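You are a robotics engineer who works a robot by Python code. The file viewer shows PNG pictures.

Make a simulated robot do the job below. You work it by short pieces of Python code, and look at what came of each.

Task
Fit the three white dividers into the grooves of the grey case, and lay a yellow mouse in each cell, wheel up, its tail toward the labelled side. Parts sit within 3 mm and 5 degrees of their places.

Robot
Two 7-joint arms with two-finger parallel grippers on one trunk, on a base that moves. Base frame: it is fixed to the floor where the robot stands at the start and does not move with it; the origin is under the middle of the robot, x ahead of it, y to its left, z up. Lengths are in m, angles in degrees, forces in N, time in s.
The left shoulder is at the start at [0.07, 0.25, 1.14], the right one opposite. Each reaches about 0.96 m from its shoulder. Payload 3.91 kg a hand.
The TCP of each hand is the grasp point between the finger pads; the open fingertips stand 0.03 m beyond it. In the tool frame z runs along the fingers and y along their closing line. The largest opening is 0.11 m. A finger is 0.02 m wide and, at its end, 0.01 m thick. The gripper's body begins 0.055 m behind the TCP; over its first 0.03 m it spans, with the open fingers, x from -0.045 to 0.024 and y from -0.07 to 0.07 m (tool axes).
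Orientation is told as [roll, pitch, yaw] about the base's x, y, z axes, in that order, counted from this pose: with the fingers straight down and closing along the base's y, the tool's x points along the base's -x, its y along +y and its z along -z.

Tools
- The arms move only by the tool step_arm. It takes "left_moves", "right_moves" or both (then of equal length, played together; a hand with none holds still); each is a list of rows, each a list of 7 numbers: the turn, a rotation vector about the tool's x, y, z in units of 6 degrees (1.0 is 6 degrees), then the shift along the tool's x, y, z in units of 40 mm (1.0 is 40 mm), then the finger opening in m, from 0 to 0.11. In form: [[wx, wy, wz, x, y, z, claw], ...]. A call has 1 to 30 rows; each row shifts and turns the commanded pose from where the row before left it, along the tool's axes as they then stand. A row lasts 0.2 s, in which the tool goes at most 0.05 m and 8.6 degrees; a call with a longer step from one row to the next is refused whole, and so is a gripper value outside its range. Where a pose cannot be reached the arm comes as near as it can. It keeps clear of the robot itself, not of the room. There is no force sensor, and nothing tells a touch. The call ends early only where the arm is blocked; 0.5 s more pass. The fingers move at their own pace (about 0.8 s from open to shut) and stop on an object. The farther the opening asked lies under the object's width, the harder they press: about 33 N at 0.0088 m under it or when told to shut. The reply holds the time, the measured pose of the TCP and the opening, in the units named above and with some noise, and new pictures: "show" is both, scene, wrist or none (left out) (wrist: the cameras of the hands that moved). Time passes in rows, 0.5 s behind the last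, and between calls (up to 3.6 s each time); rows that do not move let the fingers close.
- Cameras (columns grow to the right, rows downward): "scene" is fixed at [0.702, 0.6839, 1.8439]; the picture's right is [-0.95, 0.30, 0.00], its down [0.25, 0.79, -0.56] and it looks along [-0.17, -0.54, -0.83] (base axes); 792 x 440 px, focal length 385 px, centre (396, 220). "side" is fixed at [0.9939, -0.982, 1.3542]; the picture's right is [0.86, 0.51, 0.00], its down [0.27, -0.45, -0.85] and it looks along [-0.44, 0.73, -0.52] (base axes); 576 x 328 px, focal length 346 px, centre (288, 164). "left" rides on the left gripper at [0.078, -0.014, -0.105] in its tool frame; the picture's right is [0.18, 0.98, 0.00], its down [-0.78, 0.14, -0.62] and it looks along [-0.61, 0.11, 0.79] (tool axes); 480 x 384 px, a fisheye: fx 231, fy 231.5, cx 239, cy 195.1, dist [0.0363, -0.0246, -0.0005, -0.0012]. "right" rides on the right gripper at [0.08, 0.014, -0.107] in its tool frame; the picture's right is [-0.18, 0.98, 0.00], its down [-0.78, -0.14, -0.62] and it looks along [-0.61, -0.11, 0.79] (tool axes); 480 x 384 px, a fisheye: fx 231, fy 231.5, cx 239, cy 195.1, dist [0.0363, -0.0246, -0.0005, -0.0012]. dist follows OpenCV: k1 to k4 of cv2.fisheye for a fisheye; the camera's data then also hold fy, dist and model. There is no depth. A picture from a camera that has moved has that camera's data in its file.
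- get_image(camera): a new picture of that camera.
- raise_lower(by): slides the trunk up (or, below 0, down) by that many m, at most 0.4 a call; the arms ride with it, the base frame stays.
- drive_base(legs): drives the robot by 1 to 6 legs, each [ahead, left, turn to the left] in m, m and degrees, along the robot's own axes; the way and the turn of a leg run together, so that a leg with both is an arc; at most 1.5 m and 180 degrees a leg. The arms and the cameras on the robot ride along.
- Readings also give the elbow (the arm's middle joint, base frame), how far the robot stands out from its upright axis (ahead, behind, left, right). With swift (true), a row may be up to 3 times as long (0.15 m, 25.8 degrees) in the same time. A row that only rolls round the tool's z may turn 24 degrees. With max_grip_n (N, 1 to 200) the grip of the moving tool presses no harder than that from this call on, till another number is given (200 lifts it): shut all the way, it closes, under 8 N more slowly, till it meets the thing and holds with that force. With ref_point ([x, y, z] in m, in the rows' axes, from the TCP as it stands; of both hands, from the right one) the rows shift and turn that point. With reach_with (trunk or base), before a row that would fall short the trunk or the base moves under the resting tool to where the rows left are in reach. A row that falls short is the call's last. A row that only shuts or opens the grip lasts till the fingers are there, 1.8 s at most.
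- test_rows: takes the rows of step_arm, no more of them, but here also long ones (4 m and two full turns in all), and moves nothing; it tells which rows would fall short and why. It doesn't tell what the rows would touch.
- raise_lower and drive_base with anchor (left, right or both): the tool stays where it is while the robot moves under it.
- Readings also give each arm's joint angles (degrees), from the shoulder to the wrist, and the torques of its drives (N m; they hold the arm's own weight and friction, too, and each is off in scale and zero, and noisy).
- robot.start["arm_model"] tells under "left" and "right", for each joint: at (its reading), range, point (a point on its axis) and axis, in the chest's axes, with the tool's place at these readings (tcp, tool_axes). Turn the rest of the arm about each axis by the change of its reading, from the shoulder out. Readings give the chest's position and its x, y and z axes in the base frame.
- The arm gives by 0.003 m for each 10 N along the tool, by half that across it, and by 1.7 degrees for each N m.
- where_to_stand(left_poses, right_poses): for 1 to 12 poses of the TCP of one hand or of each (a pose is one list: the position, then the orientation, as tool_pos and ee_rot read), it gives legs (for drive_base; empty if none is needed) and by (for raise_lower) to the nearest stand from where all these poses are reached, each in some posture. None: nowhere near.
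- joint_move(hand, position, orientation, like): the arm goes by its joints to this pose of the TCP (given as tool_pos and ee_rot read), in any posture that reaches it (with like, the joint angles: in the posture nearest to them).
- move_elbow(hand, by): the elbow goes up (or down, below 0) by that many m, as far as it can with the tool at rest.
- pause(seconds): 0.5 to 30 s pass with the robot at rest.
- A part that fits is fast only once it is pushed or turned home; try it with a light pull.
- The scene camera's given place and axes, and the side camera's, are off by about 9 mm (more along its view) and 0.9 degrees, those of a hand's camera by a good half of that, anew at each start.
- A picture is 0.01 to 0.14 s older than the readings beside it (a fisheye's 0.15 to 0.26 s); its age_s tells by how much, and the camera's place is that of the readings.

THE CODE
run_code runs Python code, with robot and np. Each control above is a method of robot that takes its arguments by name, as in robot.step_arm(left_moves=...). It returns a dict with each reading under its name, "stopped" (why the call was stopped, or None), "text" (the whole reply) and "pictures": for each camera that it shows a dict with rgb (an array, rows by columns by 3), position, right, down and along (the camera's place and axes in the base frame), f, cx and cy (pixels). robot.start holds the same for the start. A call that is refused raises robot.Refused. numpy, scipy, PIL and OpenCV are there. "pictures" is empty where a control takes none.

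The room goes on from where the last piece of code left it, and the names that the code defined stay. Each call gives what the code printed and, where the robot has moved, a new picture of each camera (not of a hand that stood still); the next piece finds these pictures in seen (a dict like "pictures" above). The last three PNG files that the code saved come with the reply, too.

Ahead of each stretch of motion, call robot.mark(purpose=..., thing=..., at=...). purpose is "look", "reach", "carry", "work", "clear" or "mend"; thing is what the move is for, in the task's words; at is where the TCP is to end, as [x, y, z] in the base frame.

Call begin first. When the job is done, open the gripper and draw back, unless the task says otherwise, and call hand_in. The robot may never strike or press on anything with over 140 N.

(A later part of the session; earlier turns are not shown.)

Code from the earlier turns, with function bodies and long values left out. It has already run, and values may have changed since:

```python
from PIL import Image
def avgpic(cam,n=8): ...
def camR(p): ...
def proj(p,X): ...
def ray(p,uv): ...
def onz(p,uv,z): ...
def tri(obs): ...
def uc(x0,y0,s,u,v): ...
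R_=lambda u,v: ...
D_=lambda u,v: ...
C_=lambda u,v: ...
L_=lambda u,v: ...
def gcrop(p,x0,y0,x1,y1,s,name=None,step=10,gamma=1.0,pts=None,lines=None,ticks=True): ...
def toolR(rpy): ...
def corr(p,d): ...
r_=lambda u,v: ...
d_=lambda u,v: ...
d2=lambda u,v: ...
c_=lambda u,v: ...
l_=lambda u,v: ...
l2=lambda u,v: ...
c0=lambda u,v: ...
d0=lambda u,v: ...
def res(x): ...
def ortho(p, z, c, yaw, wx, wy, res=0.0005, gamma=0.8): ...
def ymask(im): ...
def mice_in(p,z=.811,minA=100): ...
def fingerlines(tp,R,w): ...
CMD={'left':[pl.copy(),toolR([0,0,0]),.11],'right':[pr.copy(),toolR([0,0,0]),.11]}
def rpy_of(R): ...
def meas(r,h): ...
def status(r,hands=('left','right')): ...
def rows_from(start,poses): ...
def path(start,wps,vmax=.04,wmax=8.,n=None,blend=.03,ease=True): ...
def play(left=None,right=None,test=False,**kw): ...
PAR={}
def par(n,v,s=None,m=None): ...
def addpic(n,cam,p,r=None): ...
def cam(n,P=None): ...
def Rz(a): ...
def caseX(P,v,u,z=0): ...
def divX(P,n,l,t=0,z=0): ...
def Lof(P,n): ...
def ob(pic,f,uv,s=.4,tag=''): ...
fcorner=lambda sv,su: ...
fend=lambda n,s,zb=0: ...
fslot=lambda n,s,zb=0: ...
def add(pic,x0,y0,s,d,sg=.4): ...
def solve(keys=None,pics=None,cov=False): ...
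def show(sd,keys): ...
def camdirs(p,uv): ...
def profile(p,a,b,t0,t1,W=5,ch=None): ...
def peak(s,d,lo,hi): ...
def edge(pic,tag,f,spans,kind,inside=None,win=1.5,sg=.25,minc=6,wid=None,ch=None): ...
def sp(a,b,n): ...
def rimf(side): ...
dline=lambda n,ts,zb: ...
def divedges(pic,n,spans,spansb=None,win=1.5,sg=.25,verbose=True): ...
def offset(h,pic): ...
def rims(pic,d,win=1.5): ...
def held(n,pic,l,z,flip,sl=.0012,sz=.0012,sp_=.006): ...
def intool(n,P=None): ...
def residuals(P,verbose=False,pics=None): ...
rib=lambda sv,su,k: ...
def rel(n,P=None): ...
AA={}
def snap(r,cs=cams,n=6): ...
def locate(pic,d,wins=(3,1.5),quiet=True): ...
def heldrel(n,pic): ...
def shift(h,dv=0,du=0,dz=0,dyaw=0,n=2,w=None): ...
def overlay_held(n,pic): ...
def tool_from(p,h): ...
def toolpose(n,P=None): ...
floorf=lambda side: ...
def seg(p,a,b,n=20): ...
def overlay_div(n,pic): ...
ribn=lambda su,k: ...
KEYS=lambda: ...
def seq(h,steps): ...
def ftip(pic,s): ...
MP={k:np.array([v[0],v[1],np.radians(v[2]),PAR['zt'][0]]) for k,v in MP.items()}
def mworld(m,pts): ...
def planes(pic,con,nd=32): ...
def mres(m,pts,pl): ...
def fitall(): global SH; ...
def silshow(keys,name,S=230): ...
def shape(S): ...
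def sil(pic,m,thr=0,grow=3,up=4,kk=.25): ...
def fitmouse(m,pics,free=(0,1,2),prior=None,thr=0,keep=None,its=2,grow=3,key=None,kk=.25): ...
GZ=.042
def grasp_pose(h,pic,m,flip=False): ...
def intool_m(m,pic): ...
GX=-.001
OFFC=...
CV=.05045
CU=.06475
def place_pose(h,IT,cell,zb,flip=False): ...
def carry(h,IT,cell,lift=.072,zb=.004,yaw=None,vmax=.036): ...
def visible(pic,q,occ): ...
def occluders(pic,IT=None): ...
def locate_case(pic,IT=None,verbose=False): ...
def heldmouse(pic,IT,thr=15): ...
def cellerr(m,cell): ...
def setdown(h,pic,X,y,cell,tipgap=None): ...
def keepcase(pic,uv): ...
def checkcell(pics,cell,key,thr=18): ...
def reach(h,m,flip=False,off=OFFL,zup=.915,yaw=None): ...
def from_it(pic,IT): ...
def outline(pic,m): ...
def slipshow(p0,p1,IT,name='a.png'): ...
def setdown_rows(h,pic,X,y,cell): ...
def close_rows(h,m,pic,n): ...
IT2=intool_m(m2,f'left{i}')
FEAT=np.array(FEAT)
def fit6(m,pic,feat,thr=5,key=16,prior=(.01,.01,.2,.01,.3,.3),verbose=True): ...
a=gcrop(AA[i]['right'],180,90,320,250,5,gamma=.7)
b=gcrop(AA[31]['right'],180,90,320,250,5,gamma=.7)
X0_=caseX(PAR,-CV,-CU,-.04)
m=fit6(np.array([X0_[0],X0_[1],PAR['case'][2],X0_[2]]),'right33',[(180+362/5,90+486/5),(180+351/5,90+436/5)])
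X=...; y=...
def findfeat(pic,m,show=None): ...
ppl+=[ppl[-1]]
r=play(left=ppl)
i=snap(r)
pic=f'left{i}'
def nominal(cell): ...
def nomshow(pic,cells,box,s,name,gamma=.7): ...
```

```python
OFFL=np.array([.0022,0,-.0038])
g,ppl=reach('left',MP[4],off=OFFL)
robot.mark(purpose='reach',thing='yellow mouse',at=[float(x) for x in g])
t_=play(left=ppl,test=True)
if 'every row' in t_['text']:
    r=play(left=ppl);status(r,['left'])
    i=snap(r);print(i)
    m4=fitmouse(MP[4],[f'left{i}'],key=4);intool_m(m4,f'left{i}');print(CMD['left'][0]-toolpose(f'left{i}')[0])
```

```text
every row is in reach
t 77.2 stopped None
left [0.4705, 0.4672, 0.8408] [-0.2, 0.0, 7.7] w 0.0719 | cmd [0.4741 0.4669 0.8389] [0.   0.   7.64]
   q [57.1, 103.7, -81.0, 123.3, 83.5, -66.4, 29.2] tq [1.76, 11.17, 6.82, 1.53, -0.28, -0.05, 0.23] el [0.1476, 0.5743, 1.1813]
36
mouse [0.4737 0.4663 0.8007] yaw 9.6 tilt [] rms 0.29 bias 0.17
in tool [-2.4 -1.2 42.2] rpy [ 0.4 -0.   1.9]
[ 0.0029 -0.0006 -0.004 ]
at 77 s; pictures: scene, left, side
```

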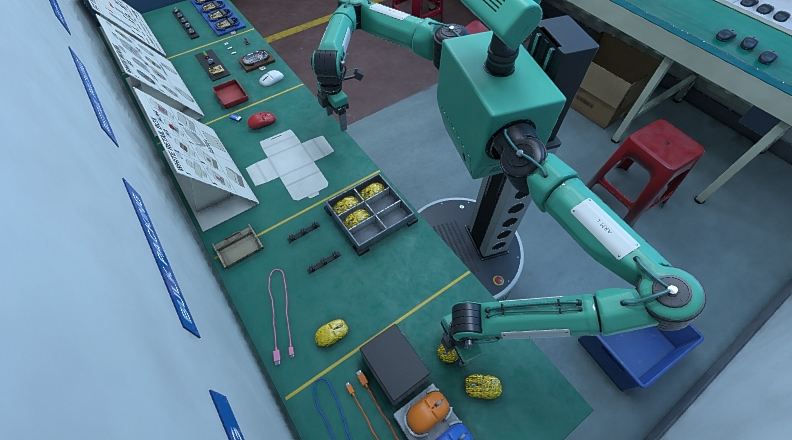

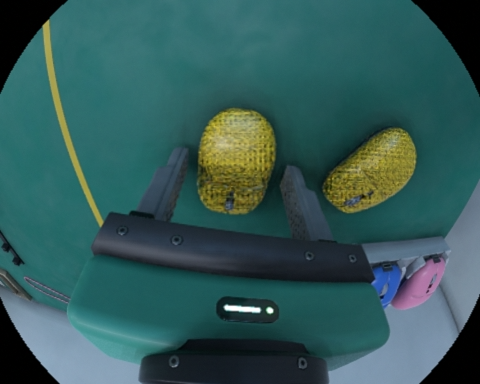

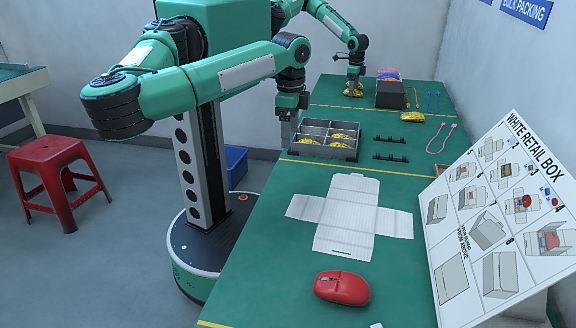

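```python
def grip_and_carry(m,pic,cell,key,yaw=None,flip=False):
    t,R=toolpose(pic);g=np.array([m[0],m[1],m[3]])+Rz(m[2])@[GX,0,GZ-.0005];d=g-t
    dy=(np.degrees(m[2])+(180 if flip else 0)-rpy_of(R)[2]+180)%360-180
    p,Q,w=CMD['left'];Q=Rz(np.radians(dy*.7))@Q
    r=play(left=[(p+d,Q,.064),(p+d,Q,0.),(p+d,Q,0.)],max_grip_n=15);status(r,['left'])
    i=snap(r,['left'],4);m=fitmouse(m,[f'left{i}'],key=key,thr=8);IT=intool_m(m,f'left{i}')
    if not .051<r['left_gripper_width']<.056: print('bad grip');return None
    ppl=carry('left',IT,cell,yaw=yaw);t_=play(left=ppl,test=True)
    if 'every row' not in t_['text']: return IT,i,None,None
    r=play(left=ppl);status(r,['left']);j=snap(r);print(j)
    locate_case(f'left{j}',IT);X,y=cellerr(from_it(f'left{j}',IT),cell);slipshow(f'left{i}',f'left{j}',IT);return IT,j,X,y
IT4,j,X,y=grip_and_carry(m4,'left36',(-1,0),4)
```

```text
t 78.8 stopped None
left [0.4729, 0.4659, 0.8406] [0.0, 0.2, 9.2] w 0.0533 | cmd [0.4756 0.4656 0.8383] [0.   0.   8.98]
   q [61.6, 102.8, -85.3, 123.2, 82.2, -67.5, 31.3] tq [2.94, 10.28, 7.02, 2.88, -0.07, -0.04, 0.23] el [0.1514, 0.5759, 1.1757]
mouse [0.4735 0.4649 0.8007] yaw 9.0 tilt [] rms 0.29 bias 0.72
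in tool [-0.4 -0.1 41.1] rpy [ 0.1 -0.2 -0.1]
every row is in reach
t 83.2 stopped None
left [0.5216, -0.0275, 0.8881] [-0.1, -0.1, 17.6] w 0.0532 | cmd [ 0.5243 -0.0296  0.884 ] [ 0.    0.   17.73]
   q [72.9, 25.7, -84.2, 127.5, 76.2, -97.9, 117.6] tq [19.65, 0.18, 6.86, 3.97, -0.01, -0.13, 0.33] el [0.5631, 0.3375, 1.0341]
38
left38 noise [-0.8 -0.2 -1.   0.5  0.4 -1.2] n 13
cell (-1, 0) off mm [0.6 1.8 3.8] yaw -0.5
at 83 s; pictures: scene, left, side, a.png
```

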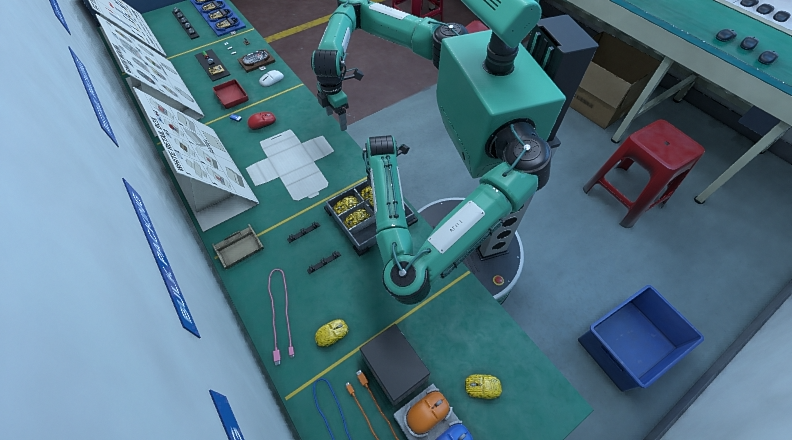

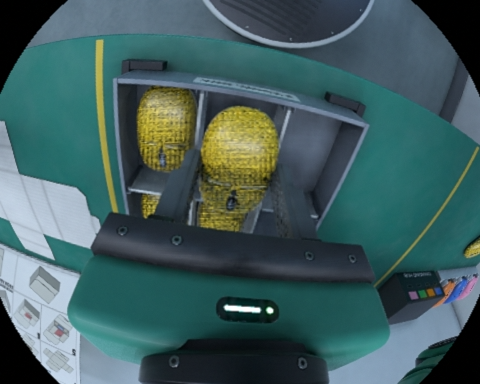

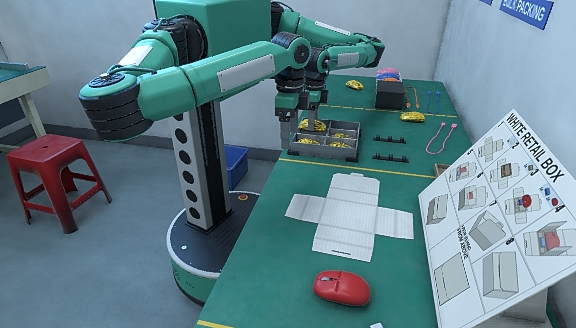

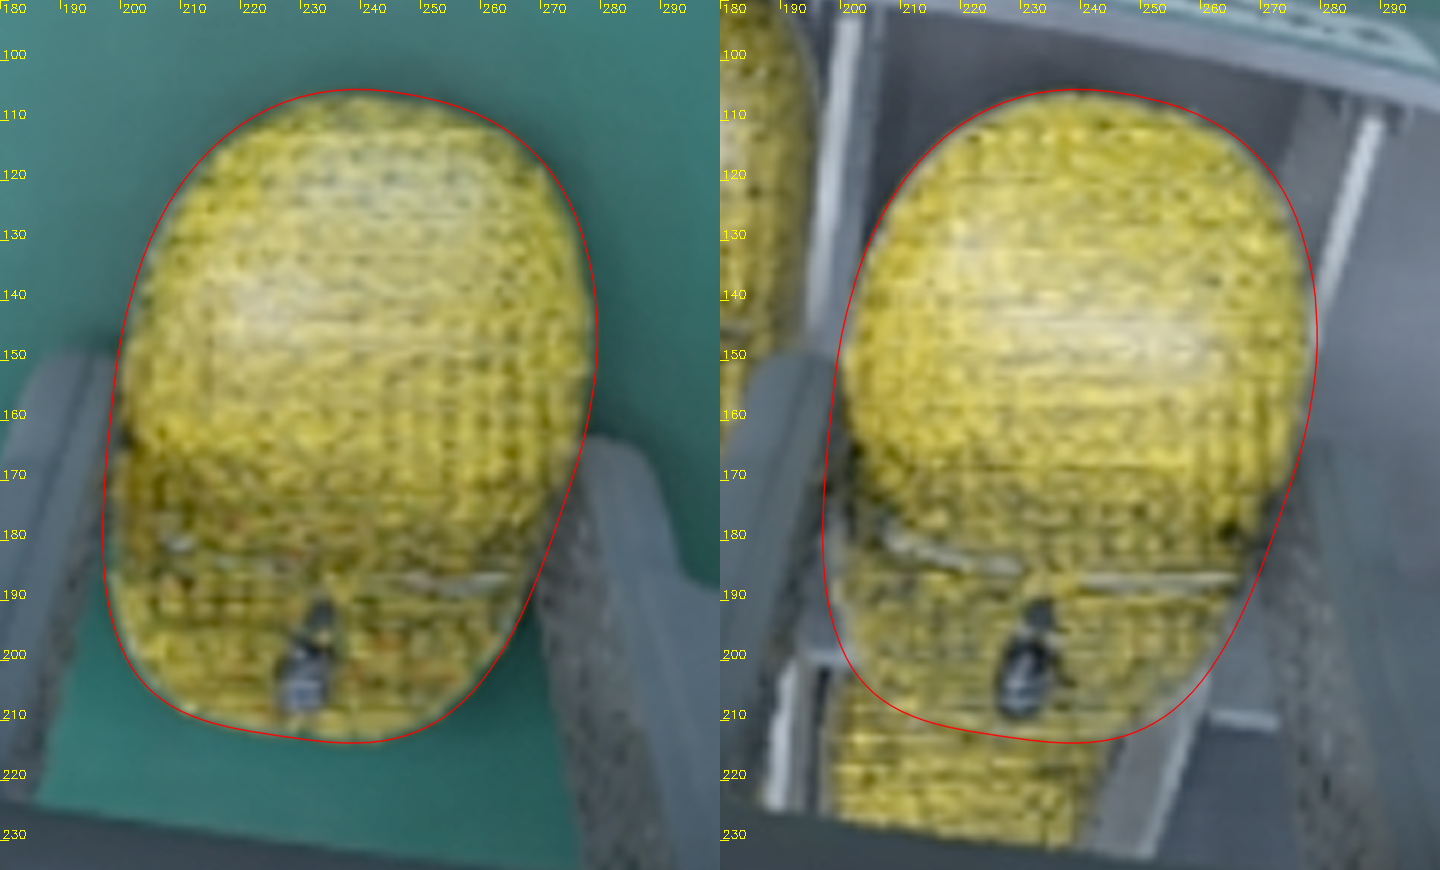

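```python
ppl=setdown_rows('left',f'left{j}',X+[0,.0002,0],y*.8,(-1,0));ppl+=[ppl[-1]]
r=play(left=ppl);status(r,['left'])
i=snap(r);print(i);pic=f'left{i}'
locate_case(pic);checkcell([pic],(-1,0),14,thr=3)
nomshow(pic,[(-1,0),(-1,-1)],(90,50,330,240),6,'a.png')
MP[5]=fitmouse(MP[5],['left36'],key=5)
```

```text
t 85.4 stopped None
left [0.5218, -0.0331, 0.8724] [0.1, -0.2, 18.1] w 0.0663 | cmd [ 0.5243 -0.0317  0.8691] [ 0.    0.   18.15]
   q [71.5, 25.3, -85.6, 126.4, 74.1, -97.1, 117.5] tq [19.34, 0.0, 6.31, 3.43, 0.02, -0.12, 0.33] el [0.5592, 0.333, 1.0237]
39
left39 noise [-0.1  0.4  0.8  0.5  0.4 -0.8] n 13
mouse [ 0.5222 -0.0317  0.8041] yaw 18.5 tilt [] rms 0.83 bias 1.18
cell (-1, 0) off mm [ -0.5  -1.4 -39.8] yaw 0.7
mouse [0.4377 0.5755 0.8007] yaw -24.2 tilt [] rms 0.51 bias 0.41
at 85 s; pictures: scene, left, side, a.png
```

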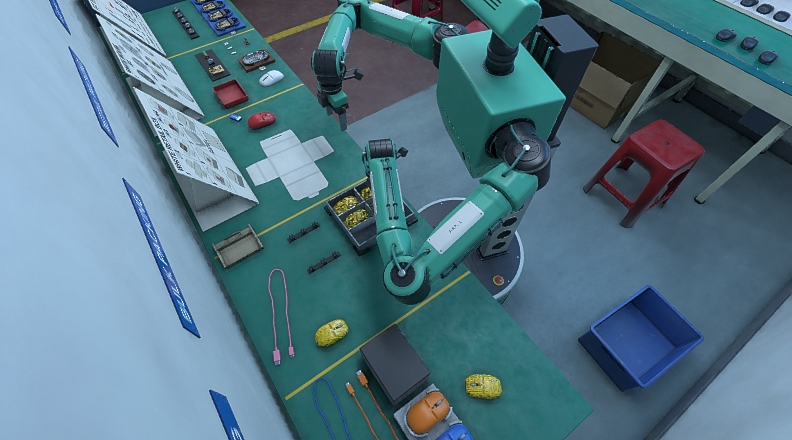

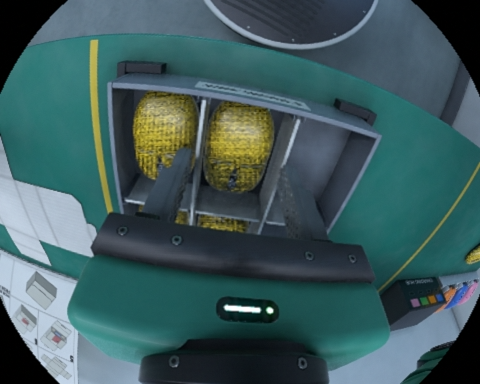

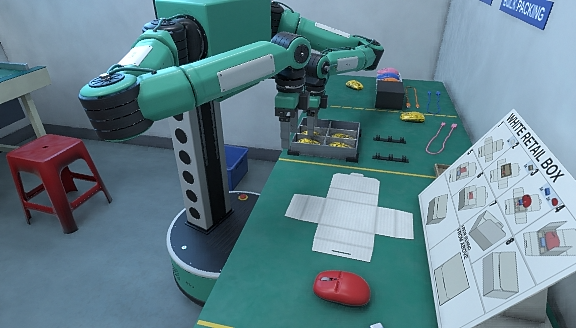

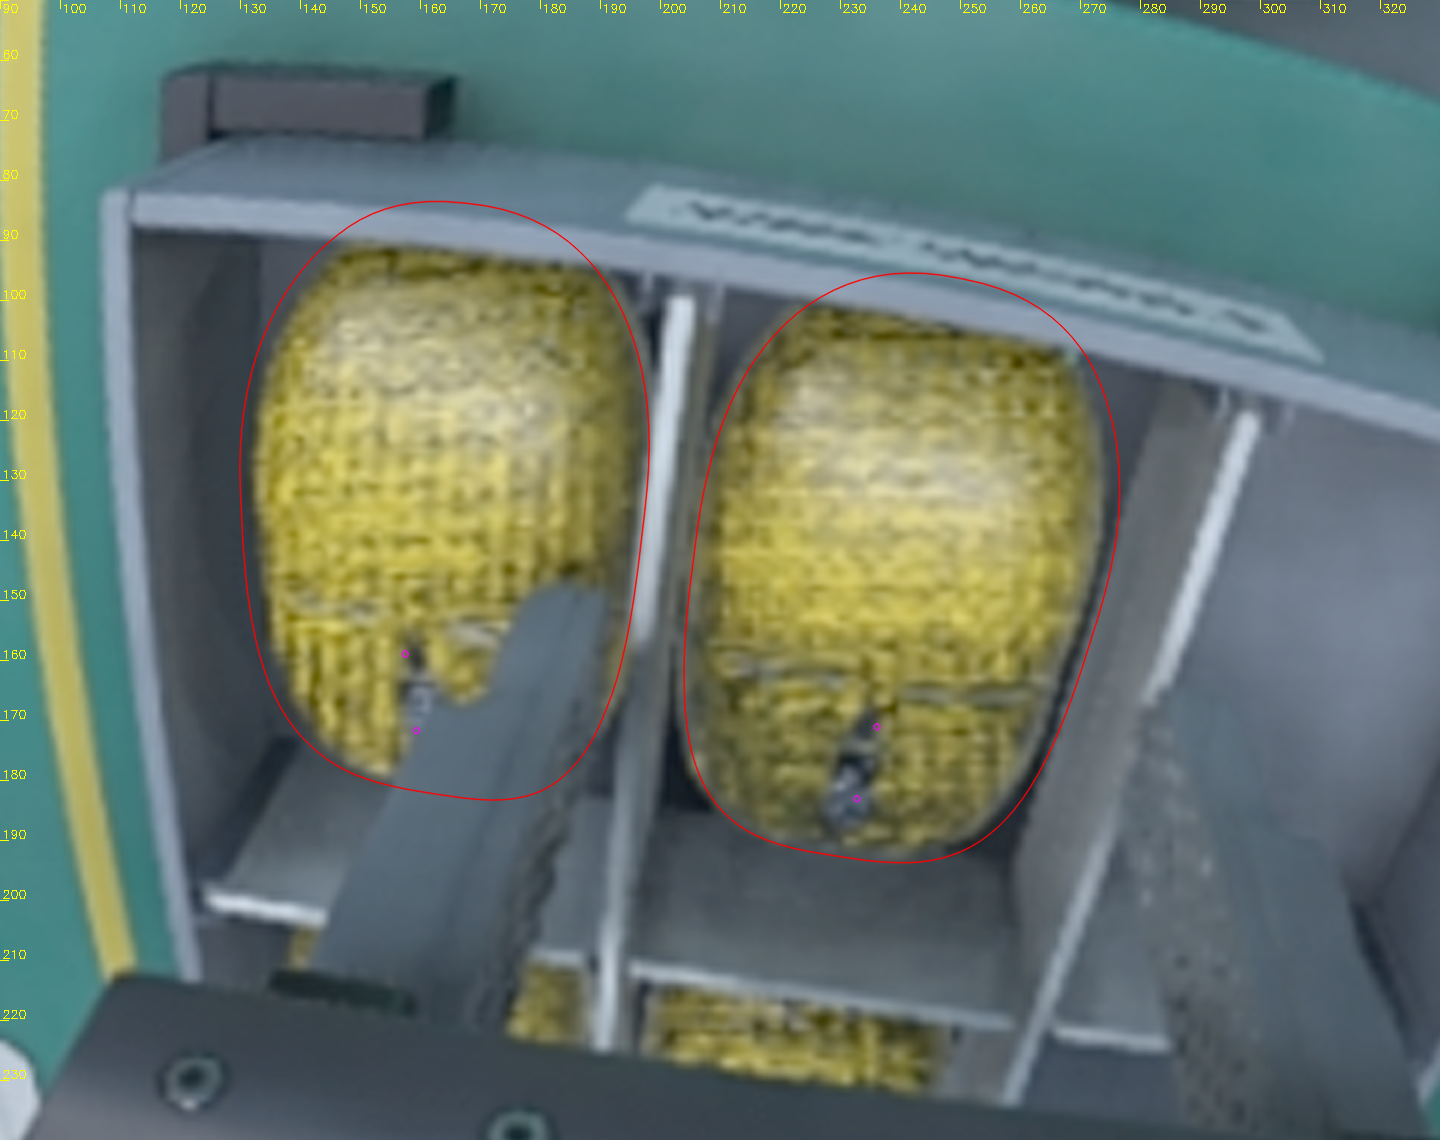

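```python
OFFL=np.array([.0025,-.0003,-.004])
g,ppl=reach('left',MP[5],off=OFFL)
robot.mark(purpose='reach',thing='yellow mouse',at=[float(x) for x in g])
t_=play(left=ppl,test=True)
if 'every row' in t_['text']:
    r=play(left=ppl);status(r,['left'])
    i=snap(r);print(i)
    m5=fitmouse(MP[5],[f'left{i}'],key=5);intool_m(m5,f'left{i}');print(CMD['left'][0]-toolpose(f'left{i}')[0])
```

```text
every row is in reach
t 90.4 stopped None
left [0.438, 0.5764, 0.8402] [-0.2, -0.1, -24.2] w 0.0743 | cmd [0.4393 0.5756 0.8387] [  0.     0.   -24.22]
   q [68.0, 110.2, -92.2, 111.3, 88.9, -65.8, -23.1] tq [0.47, 9.62, 8.0, 2.09, -0.22, -0.13, 0.26] el [0.0946, 0.5659, 1.1838]
40
mouse [0.4376 0.5754 0.8007] yaw -21.6 tilt [] rms 0.26 bias 0.45
in tool [-0.3 -0.6 41.4] rpy [0.3 0.2 2.7]
[ 0.0018 -0.0008 -0.0034]
at 90 s; pictures: scene, left, side
```

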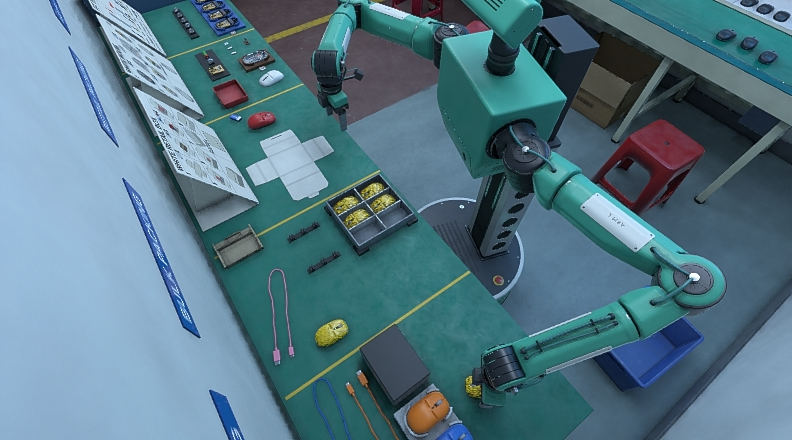

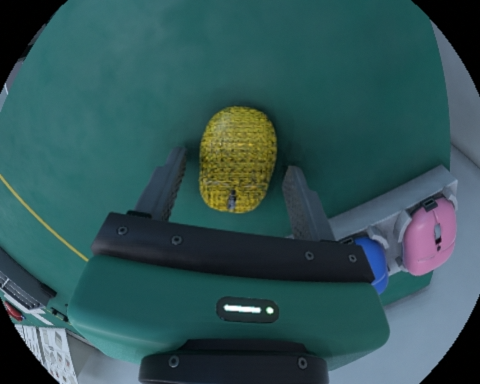

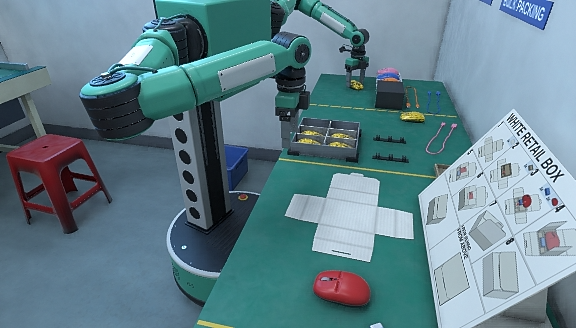

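```python
OFFC['left']=OFFC['left']+[0,-.0005,.0003]
IT5,j,X,y=grip_and_carry(m5,'left40',(-1,1),5)
```

```text
t 92.1 stopped None
left [0.4363, 0.5753, 0.8409] [-0.1, 0.1, -22.1] w 0.0532 | cmd [0.4385 0.575  0.8389] [  0.     0.   -22.37]
   q [67.7, 110.3, -92.1, 111.5, 88.7, -65.8, -20.8] tq [-0.05, 9.97, 7.04, 1.79, -0.11, -0.17, 0.33] el [0.0981, 0.5594, 1.1873]
mouse [0.4371 0.5756 0.8007] yaw -22.1 tilt [] rms 0.33 bias 0.8
in tool [-1.3 -0.2 41.1] rpy [ 0.3 -0.  -0. ]
left hand would fall short: row 13 (row 13: joint 4 at its end (1 is at the shoulder); short by 0.024 m and 2.0 degrees; another posture of the arm reaches the last pose; with reach_with the robot looks for a place from which the rows are in reach)
at 92 s; pictures: scene, left, side
```

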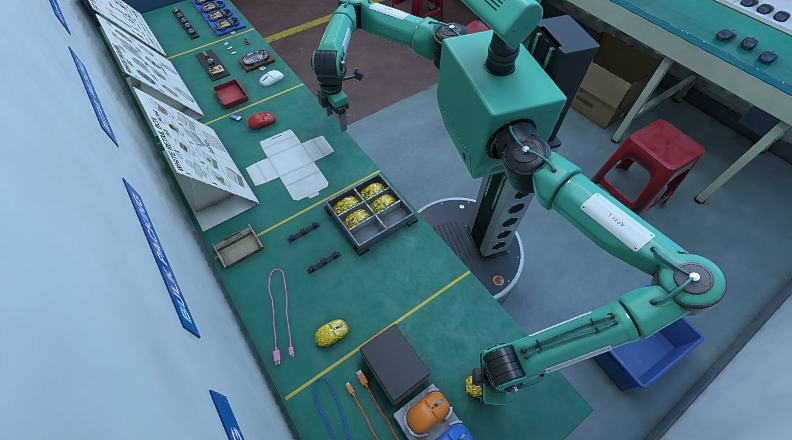

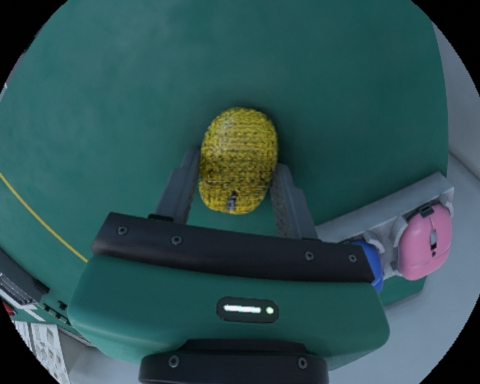

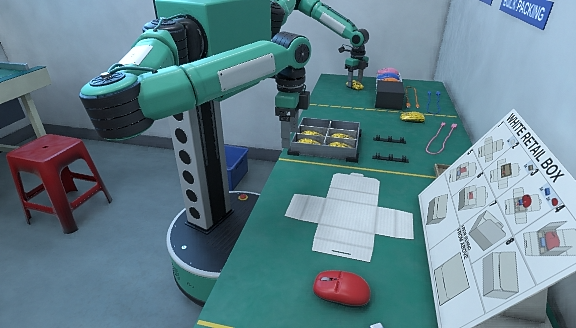

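```python
i5=j
Xp,c,yy=place_pose('left',IT5,(-1,1),.004);p0=CMD['left'][0];e0=list(rpy_of(CMD['left'][1]))
ppl=path(CMD['left'],[(p0+[0,0,.075],e0,0),([.53,.22,.915],[0,0,4],0),(c+[0,0,.026],[0,0,yy],0),(c,[0,0,yy],0)],vmax=.036,wmax=7.6,blend=.025)
t_=play(left=ppl,test=True)
if 'every row' in t_['text']:
    r=play(left=ppl);status(r,['left']);j=snap(r);print(j)
    locate_case(f'left{j}',IT5);X,y=cellerr(from_it(f'left{j}',IT5),(-1,1));slipshow(f'left{i5}',f'left{j}',IT5)
```

```text
every row is in reach
t 97.5 stopped None
left [0.5029, 0.0328, 0.8878] [-0.3, -0.1, 17.6] w 0.0532 | cmd [0.5036 0.0313 0.8843] [ 0.    0.   17.65]
   q [71.0, 36.0, -82.8, 135.2, 75.9, -97.5, 114.9] tq [16.99, 1.59, 6.73, 3.97, -0.12, -0.03, 0.32] el [0.5234, 0.4014, 1.0305]
42
left42 noise [-1.1 -1.1  0.   0.8 -0.1 -2.9] n 14
cell (-1, 1) off mm [ 2.7 -0.4  2.5] yaw -0.3
at 98 s; pictures: scene, left, side, a.png
```

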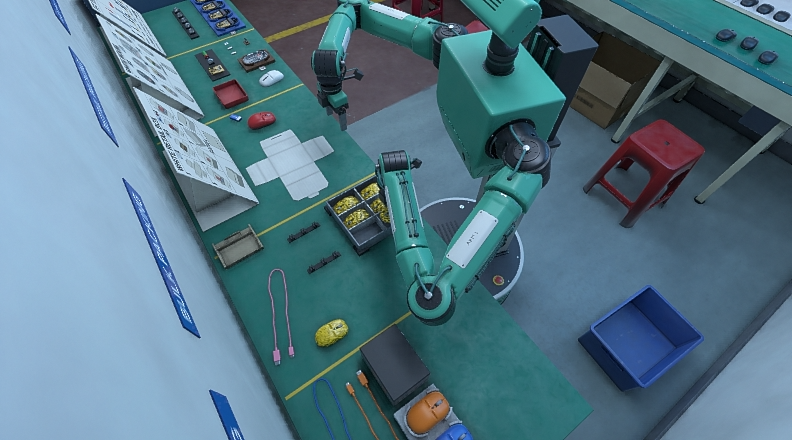

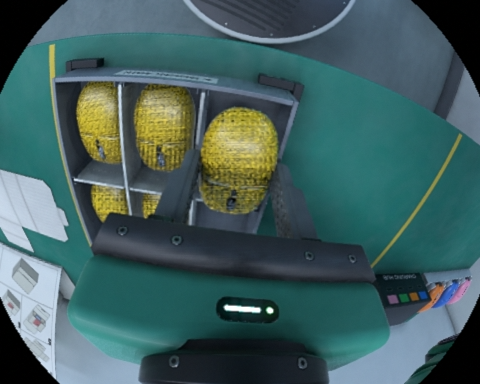

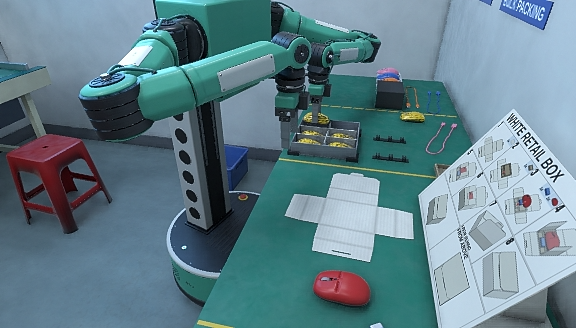

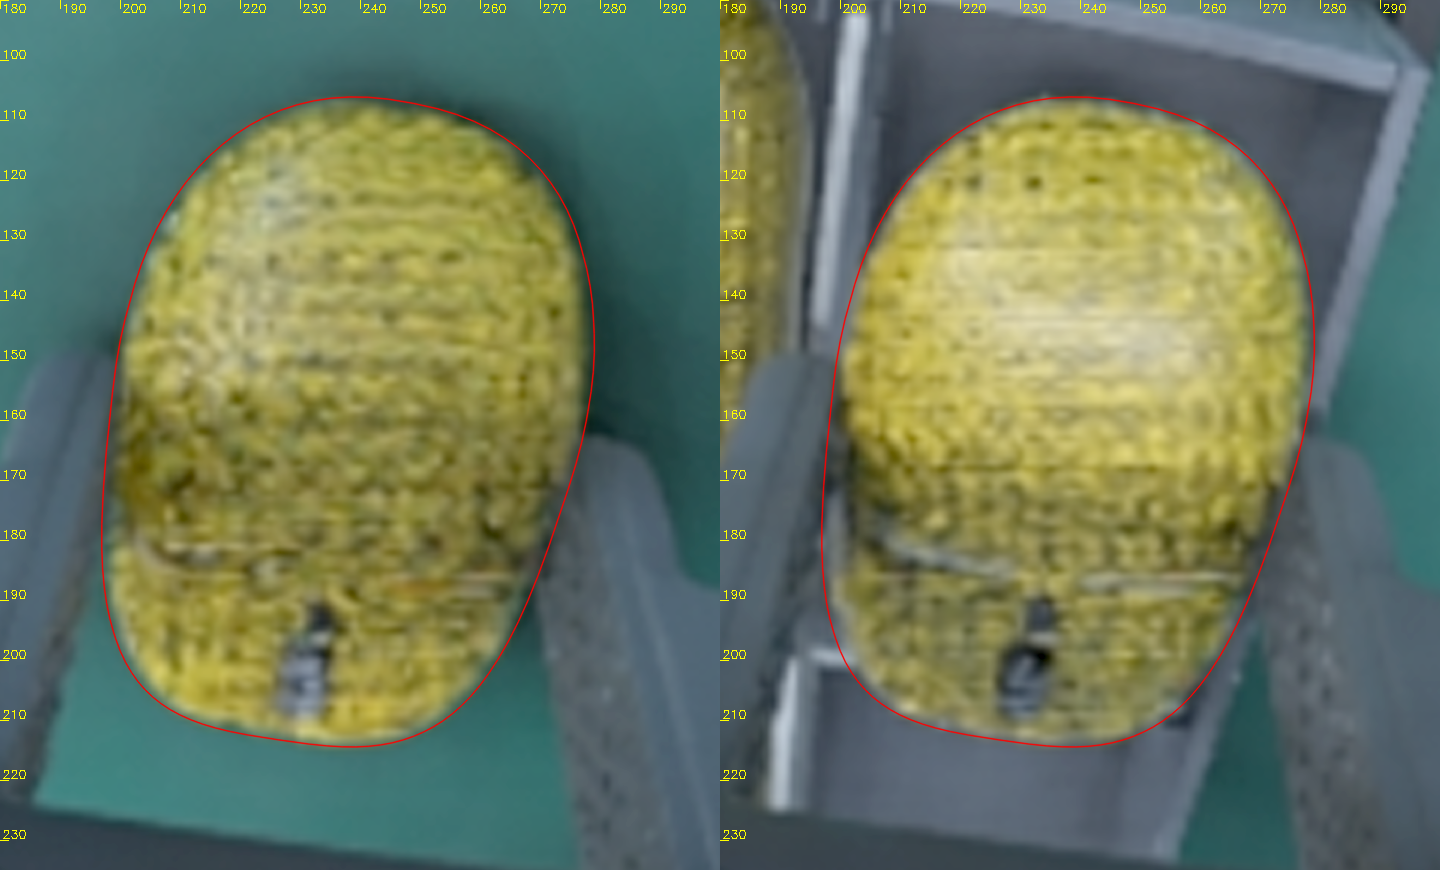

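```python
ppl=setdown_rows('left',f'left{j}',X*.72,y*.6,(-1,1));ppl+=[ppl[-1]]
r=play(left=ppl);status(r,['left'])
i=snap(r);print(i);pic=f'left{i}'
locate_case(pic);checkcell([pic],(-1,1),15,thr=3)
nomshow(pic,[(-1,1),(-1,0),(-1,-1)],(40,50,330,240),5,'a.png')
```

```text
t 99.7 stopped None
left [0.5013, 0.0324, 0.8751] [-0.2, 0.1, 18.2] w 0.0662 | cmd [0.5017 0.0309 0.8724] [ 0.    0.   17.84]
   q [69.8, 35.9, -83.9, 135.1, 74.0, -97.1, 115.4] tq [16.66, 1.05, 6.6, 4.29, -0.06, 0.03, 0.28] el [0.5263, 0.4004, 1.0249]
43
left43 noise [ 0.2  0.7 -0.2  1.3 -0.1 -1. ] n 16
mouse [0.5028 0.032  0.8041] yaw 18.8 tilt [] rms 0.46 bias 1.04
cell (-1, 1) off mm [  0.6   0.4 -39.8] yaw 1.0
at 100 s; pictures: scene, left, side, a.png
```

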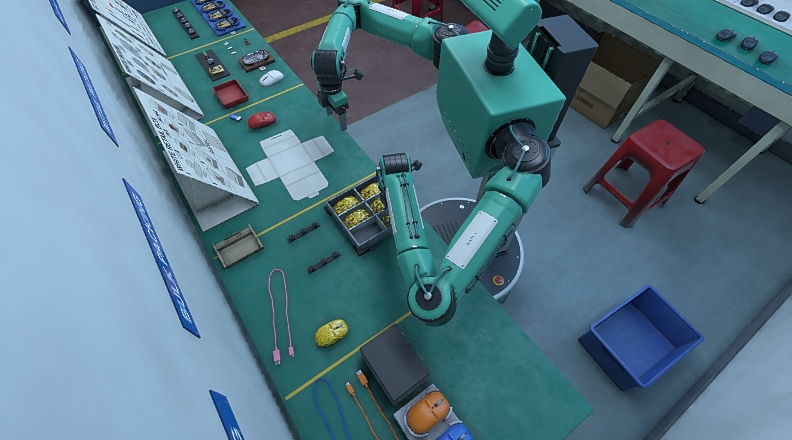

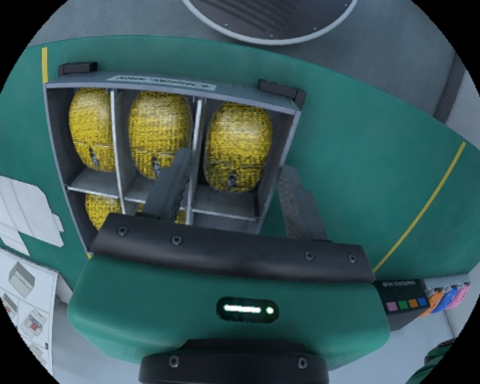

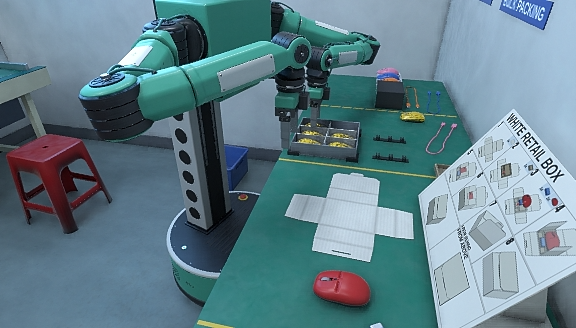

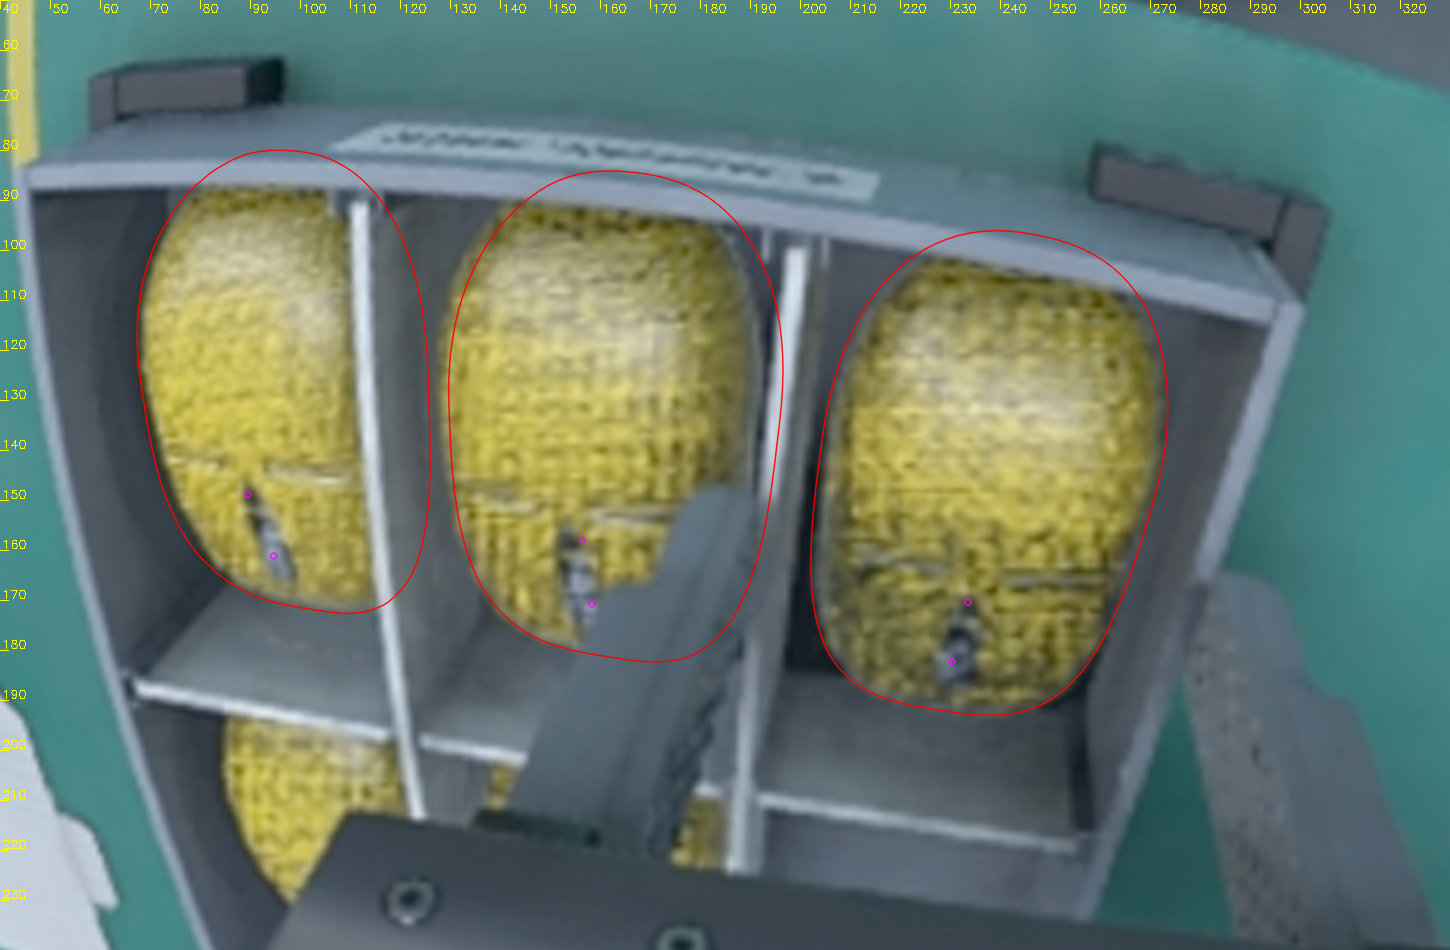

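```python
OFFL=np.array([.0025,-.0003,-.0035])
g,ppl=reach('left',MP[3],flip=True,off=OFFL)
robot.mark(purpose='reach',thing='yellow mouse',at=[float(x) for x in g])
print(rpy_of(ppl[-1][1]))
t_=play(left=ppl,test=True)
if 'every row' in t_['text']:
    r=play(left=ppl);status(r,['left'])
    i=snap(r);print(i)
    m3=fitmouse(MP[3],[f'left{i}'],key=3);intool_m(m3,f'left{i}');print(CMD['left'][0]-toolpose(f'left{i}')[0])
    silshow([(3,f'left{i}')],'a.png',600)
```

```text
[ 0.      0.     15.2496]
every row is in reach
t 104.0 stopped None
left [0.7736, 0.332, 0.8407] [0.0, 0.1, 15.4] w 0.0738 | cmd [0.7751 0.3292 0.8392] [ 0.    0.   15.25]
   q [72.0, 55.3, -78.9, 86.0, 80.0, -85.3, 45.4] tq [21.89, 4.77, 8.98, 2.89, 0.0, -0.18, 0.29] el [0.4382, 0.4991, 1.0645]
44
mouse [0.7716 0.3284 0.8007] yaw 195.3 tilt [] rms 0.55 bias 0.76
in tool [ 2.3 -1.9 40.2] rpy [ -0.1   0.  179.9]
[ 0.0018 -0.0017 -0.0017]
at 104 s; pictures: scene, left, side, a.png
```

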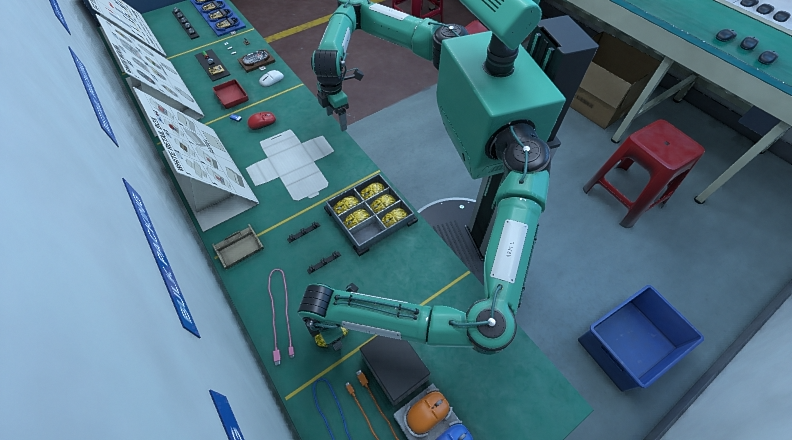

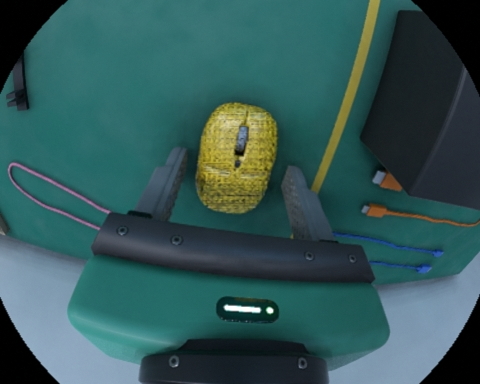

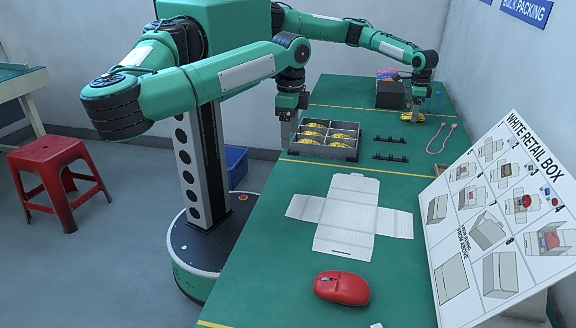

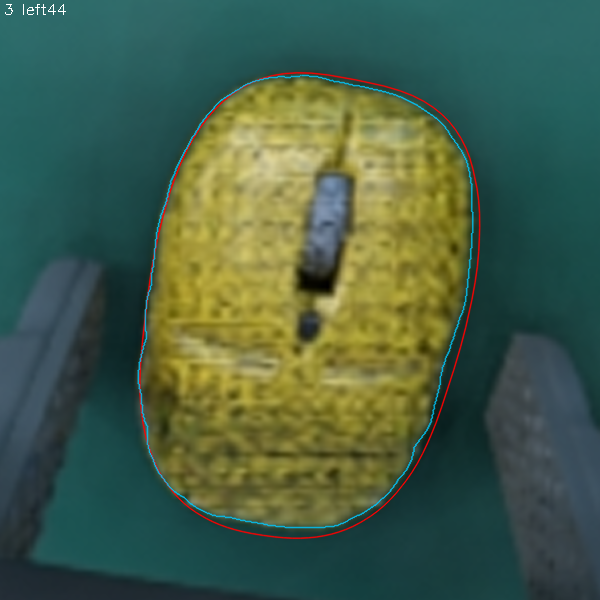

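```python
IT3,j,X,y=grip_and_carry(m3,'left44',(1,1),3,yaw=-162,flip=True)
```

```text
t 106.5 stopped None
left [0.7745, 0.3295, 0.8425] [-0.3, -0.1, 15.4] w 0.0531 | cmd [0.7744 0.327  0.8406] [ 0.    0.   15.18]
   q [72.0, 55.2, -78.7, 86.3, 80.1, -85.4, 45.7] tq [21.69, 4.3, 9.13, 3.17, -0.18, -0.1, 0.32] el [0.4382, 0.4991, 1.0645]
mouse [0.7736 0.3292 0.8007] yaw 194.8 tilt [] rms 0.47 bias 0.6
in tool [ 0.1  0.  42.4] rpy [ -0.4   0.  179.4]
every row is in reach
t 113.4 stopped None
left [0.6009, 0.0634, 0.8878] [-0.2, -0.1, -161.4] w 0.0531 | cmd [0.6009 0.0625 0.8856] [   0.      0.   -161.83]
   q [77.4, 40.4, -85.7, 121.8, 79.7, -91.8, -80.5] tq [19.65, 2.29, 8.29, 3.07, -0.04, -0.06, 0.23] el [0.5217, 0.4251, 1.0721]
46
left46 noise [ 0.1 -2.1  0.1  0.4  0.5 -0.1] n 12
cell (1, 1) off mm [ 2.  -0.1  2.8] yaw 0.1
at 113 s; pictures: scene, left, side, a.png
```

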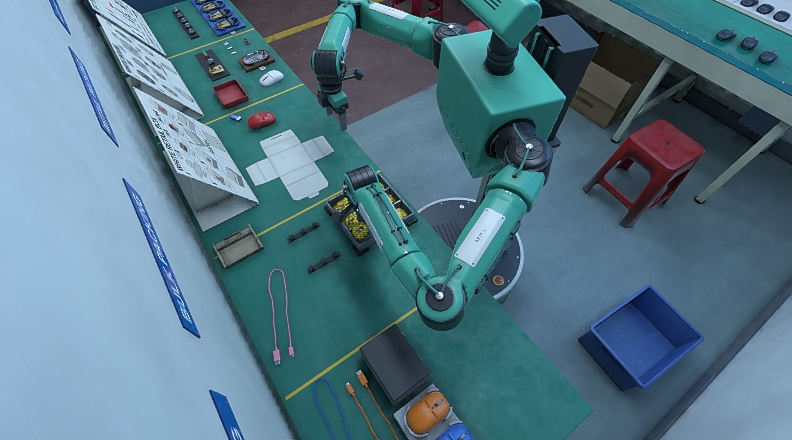

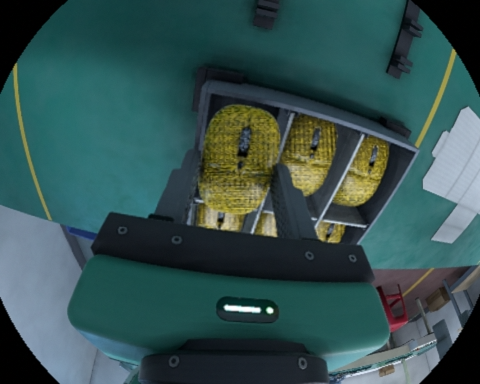

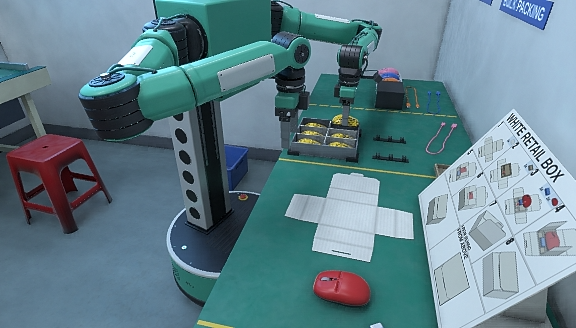

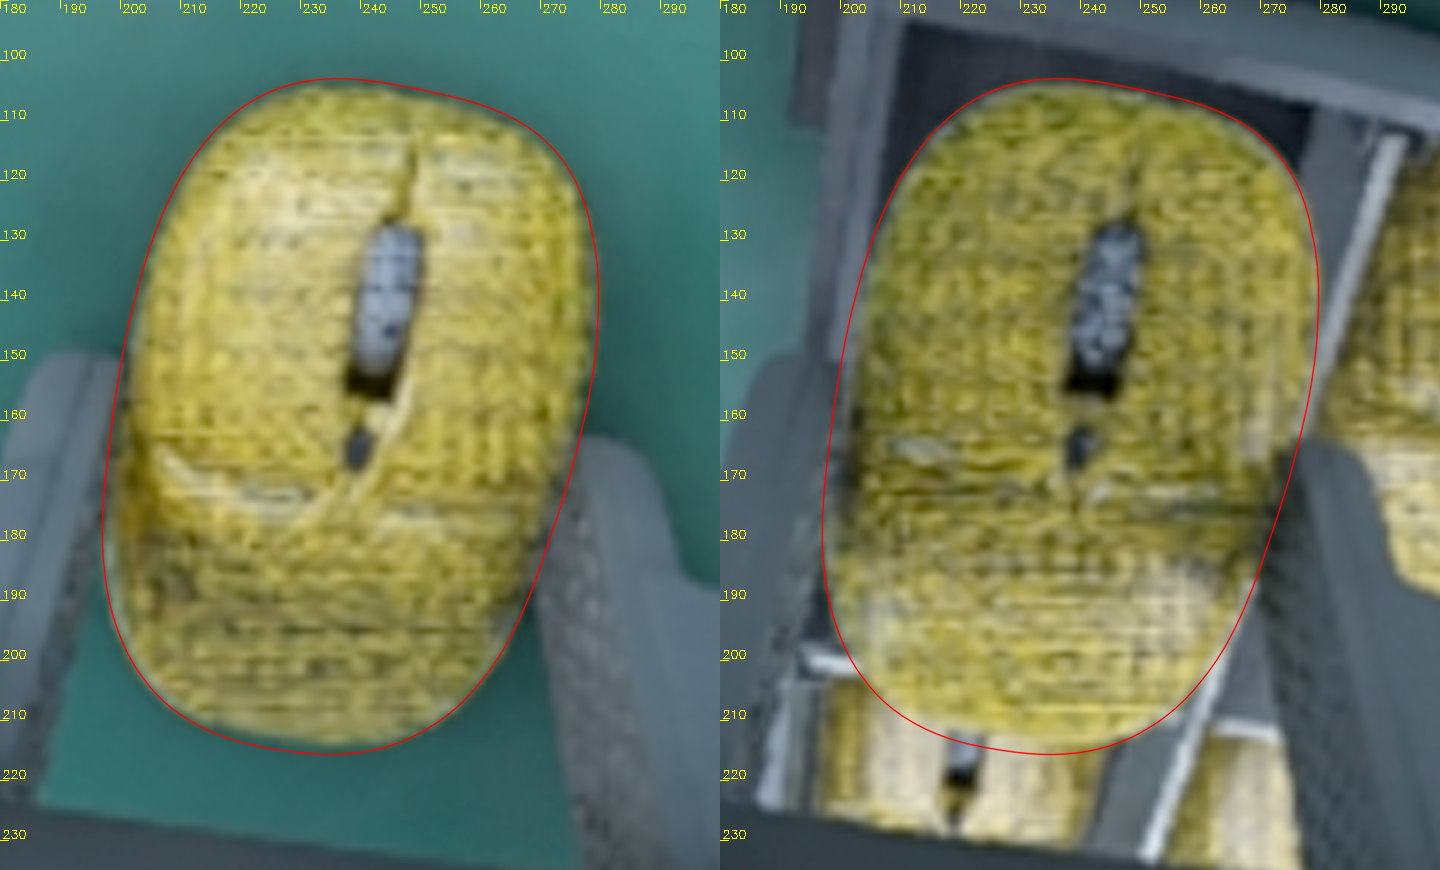

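```python
def caselines(pic):
    p=cam(pic);return [seg(p,*f(PAR),40) for f in [rimf(s) for s in'nflr']+[dline(n,0,0) for n in('sA','sB','sC')]]
locate_case('left46',IT3,True);X,y=cellerr(from_it('left46',IT3),(1,1))
p=cam('left46')
gcrop(p,170,50,440,260,5.5,'a.png',gamma=.7,lines=caselines('left46'),pts=[u for c in[(1,0),(1,-1)] for u in proj(p,mworld(nominal(c),FEAT))])
```

```text
rimn []
rimf [[-0.06, 1.05], [-0.05, 1.05], [-0.01, 1.01], [-0.05, 1.01]]
riml []
rimr [[0.26, 1.1], [0.26, 1.1], [0.28, 1.11]]
sA [[0.18, 0.93], [0.18, 0.96], [0.19, 0.98]]
sB []
sC [[0.11, 1.07], [0.2, 0.93]]
left46 noise [ 0.1 -2.1  0.1  0.4  0.5 -0.1] n 12
cell (1, 1) off mm [ 2.  -0.1  2.8] yaw 0.1
at 113 s; pictures: a.png
```

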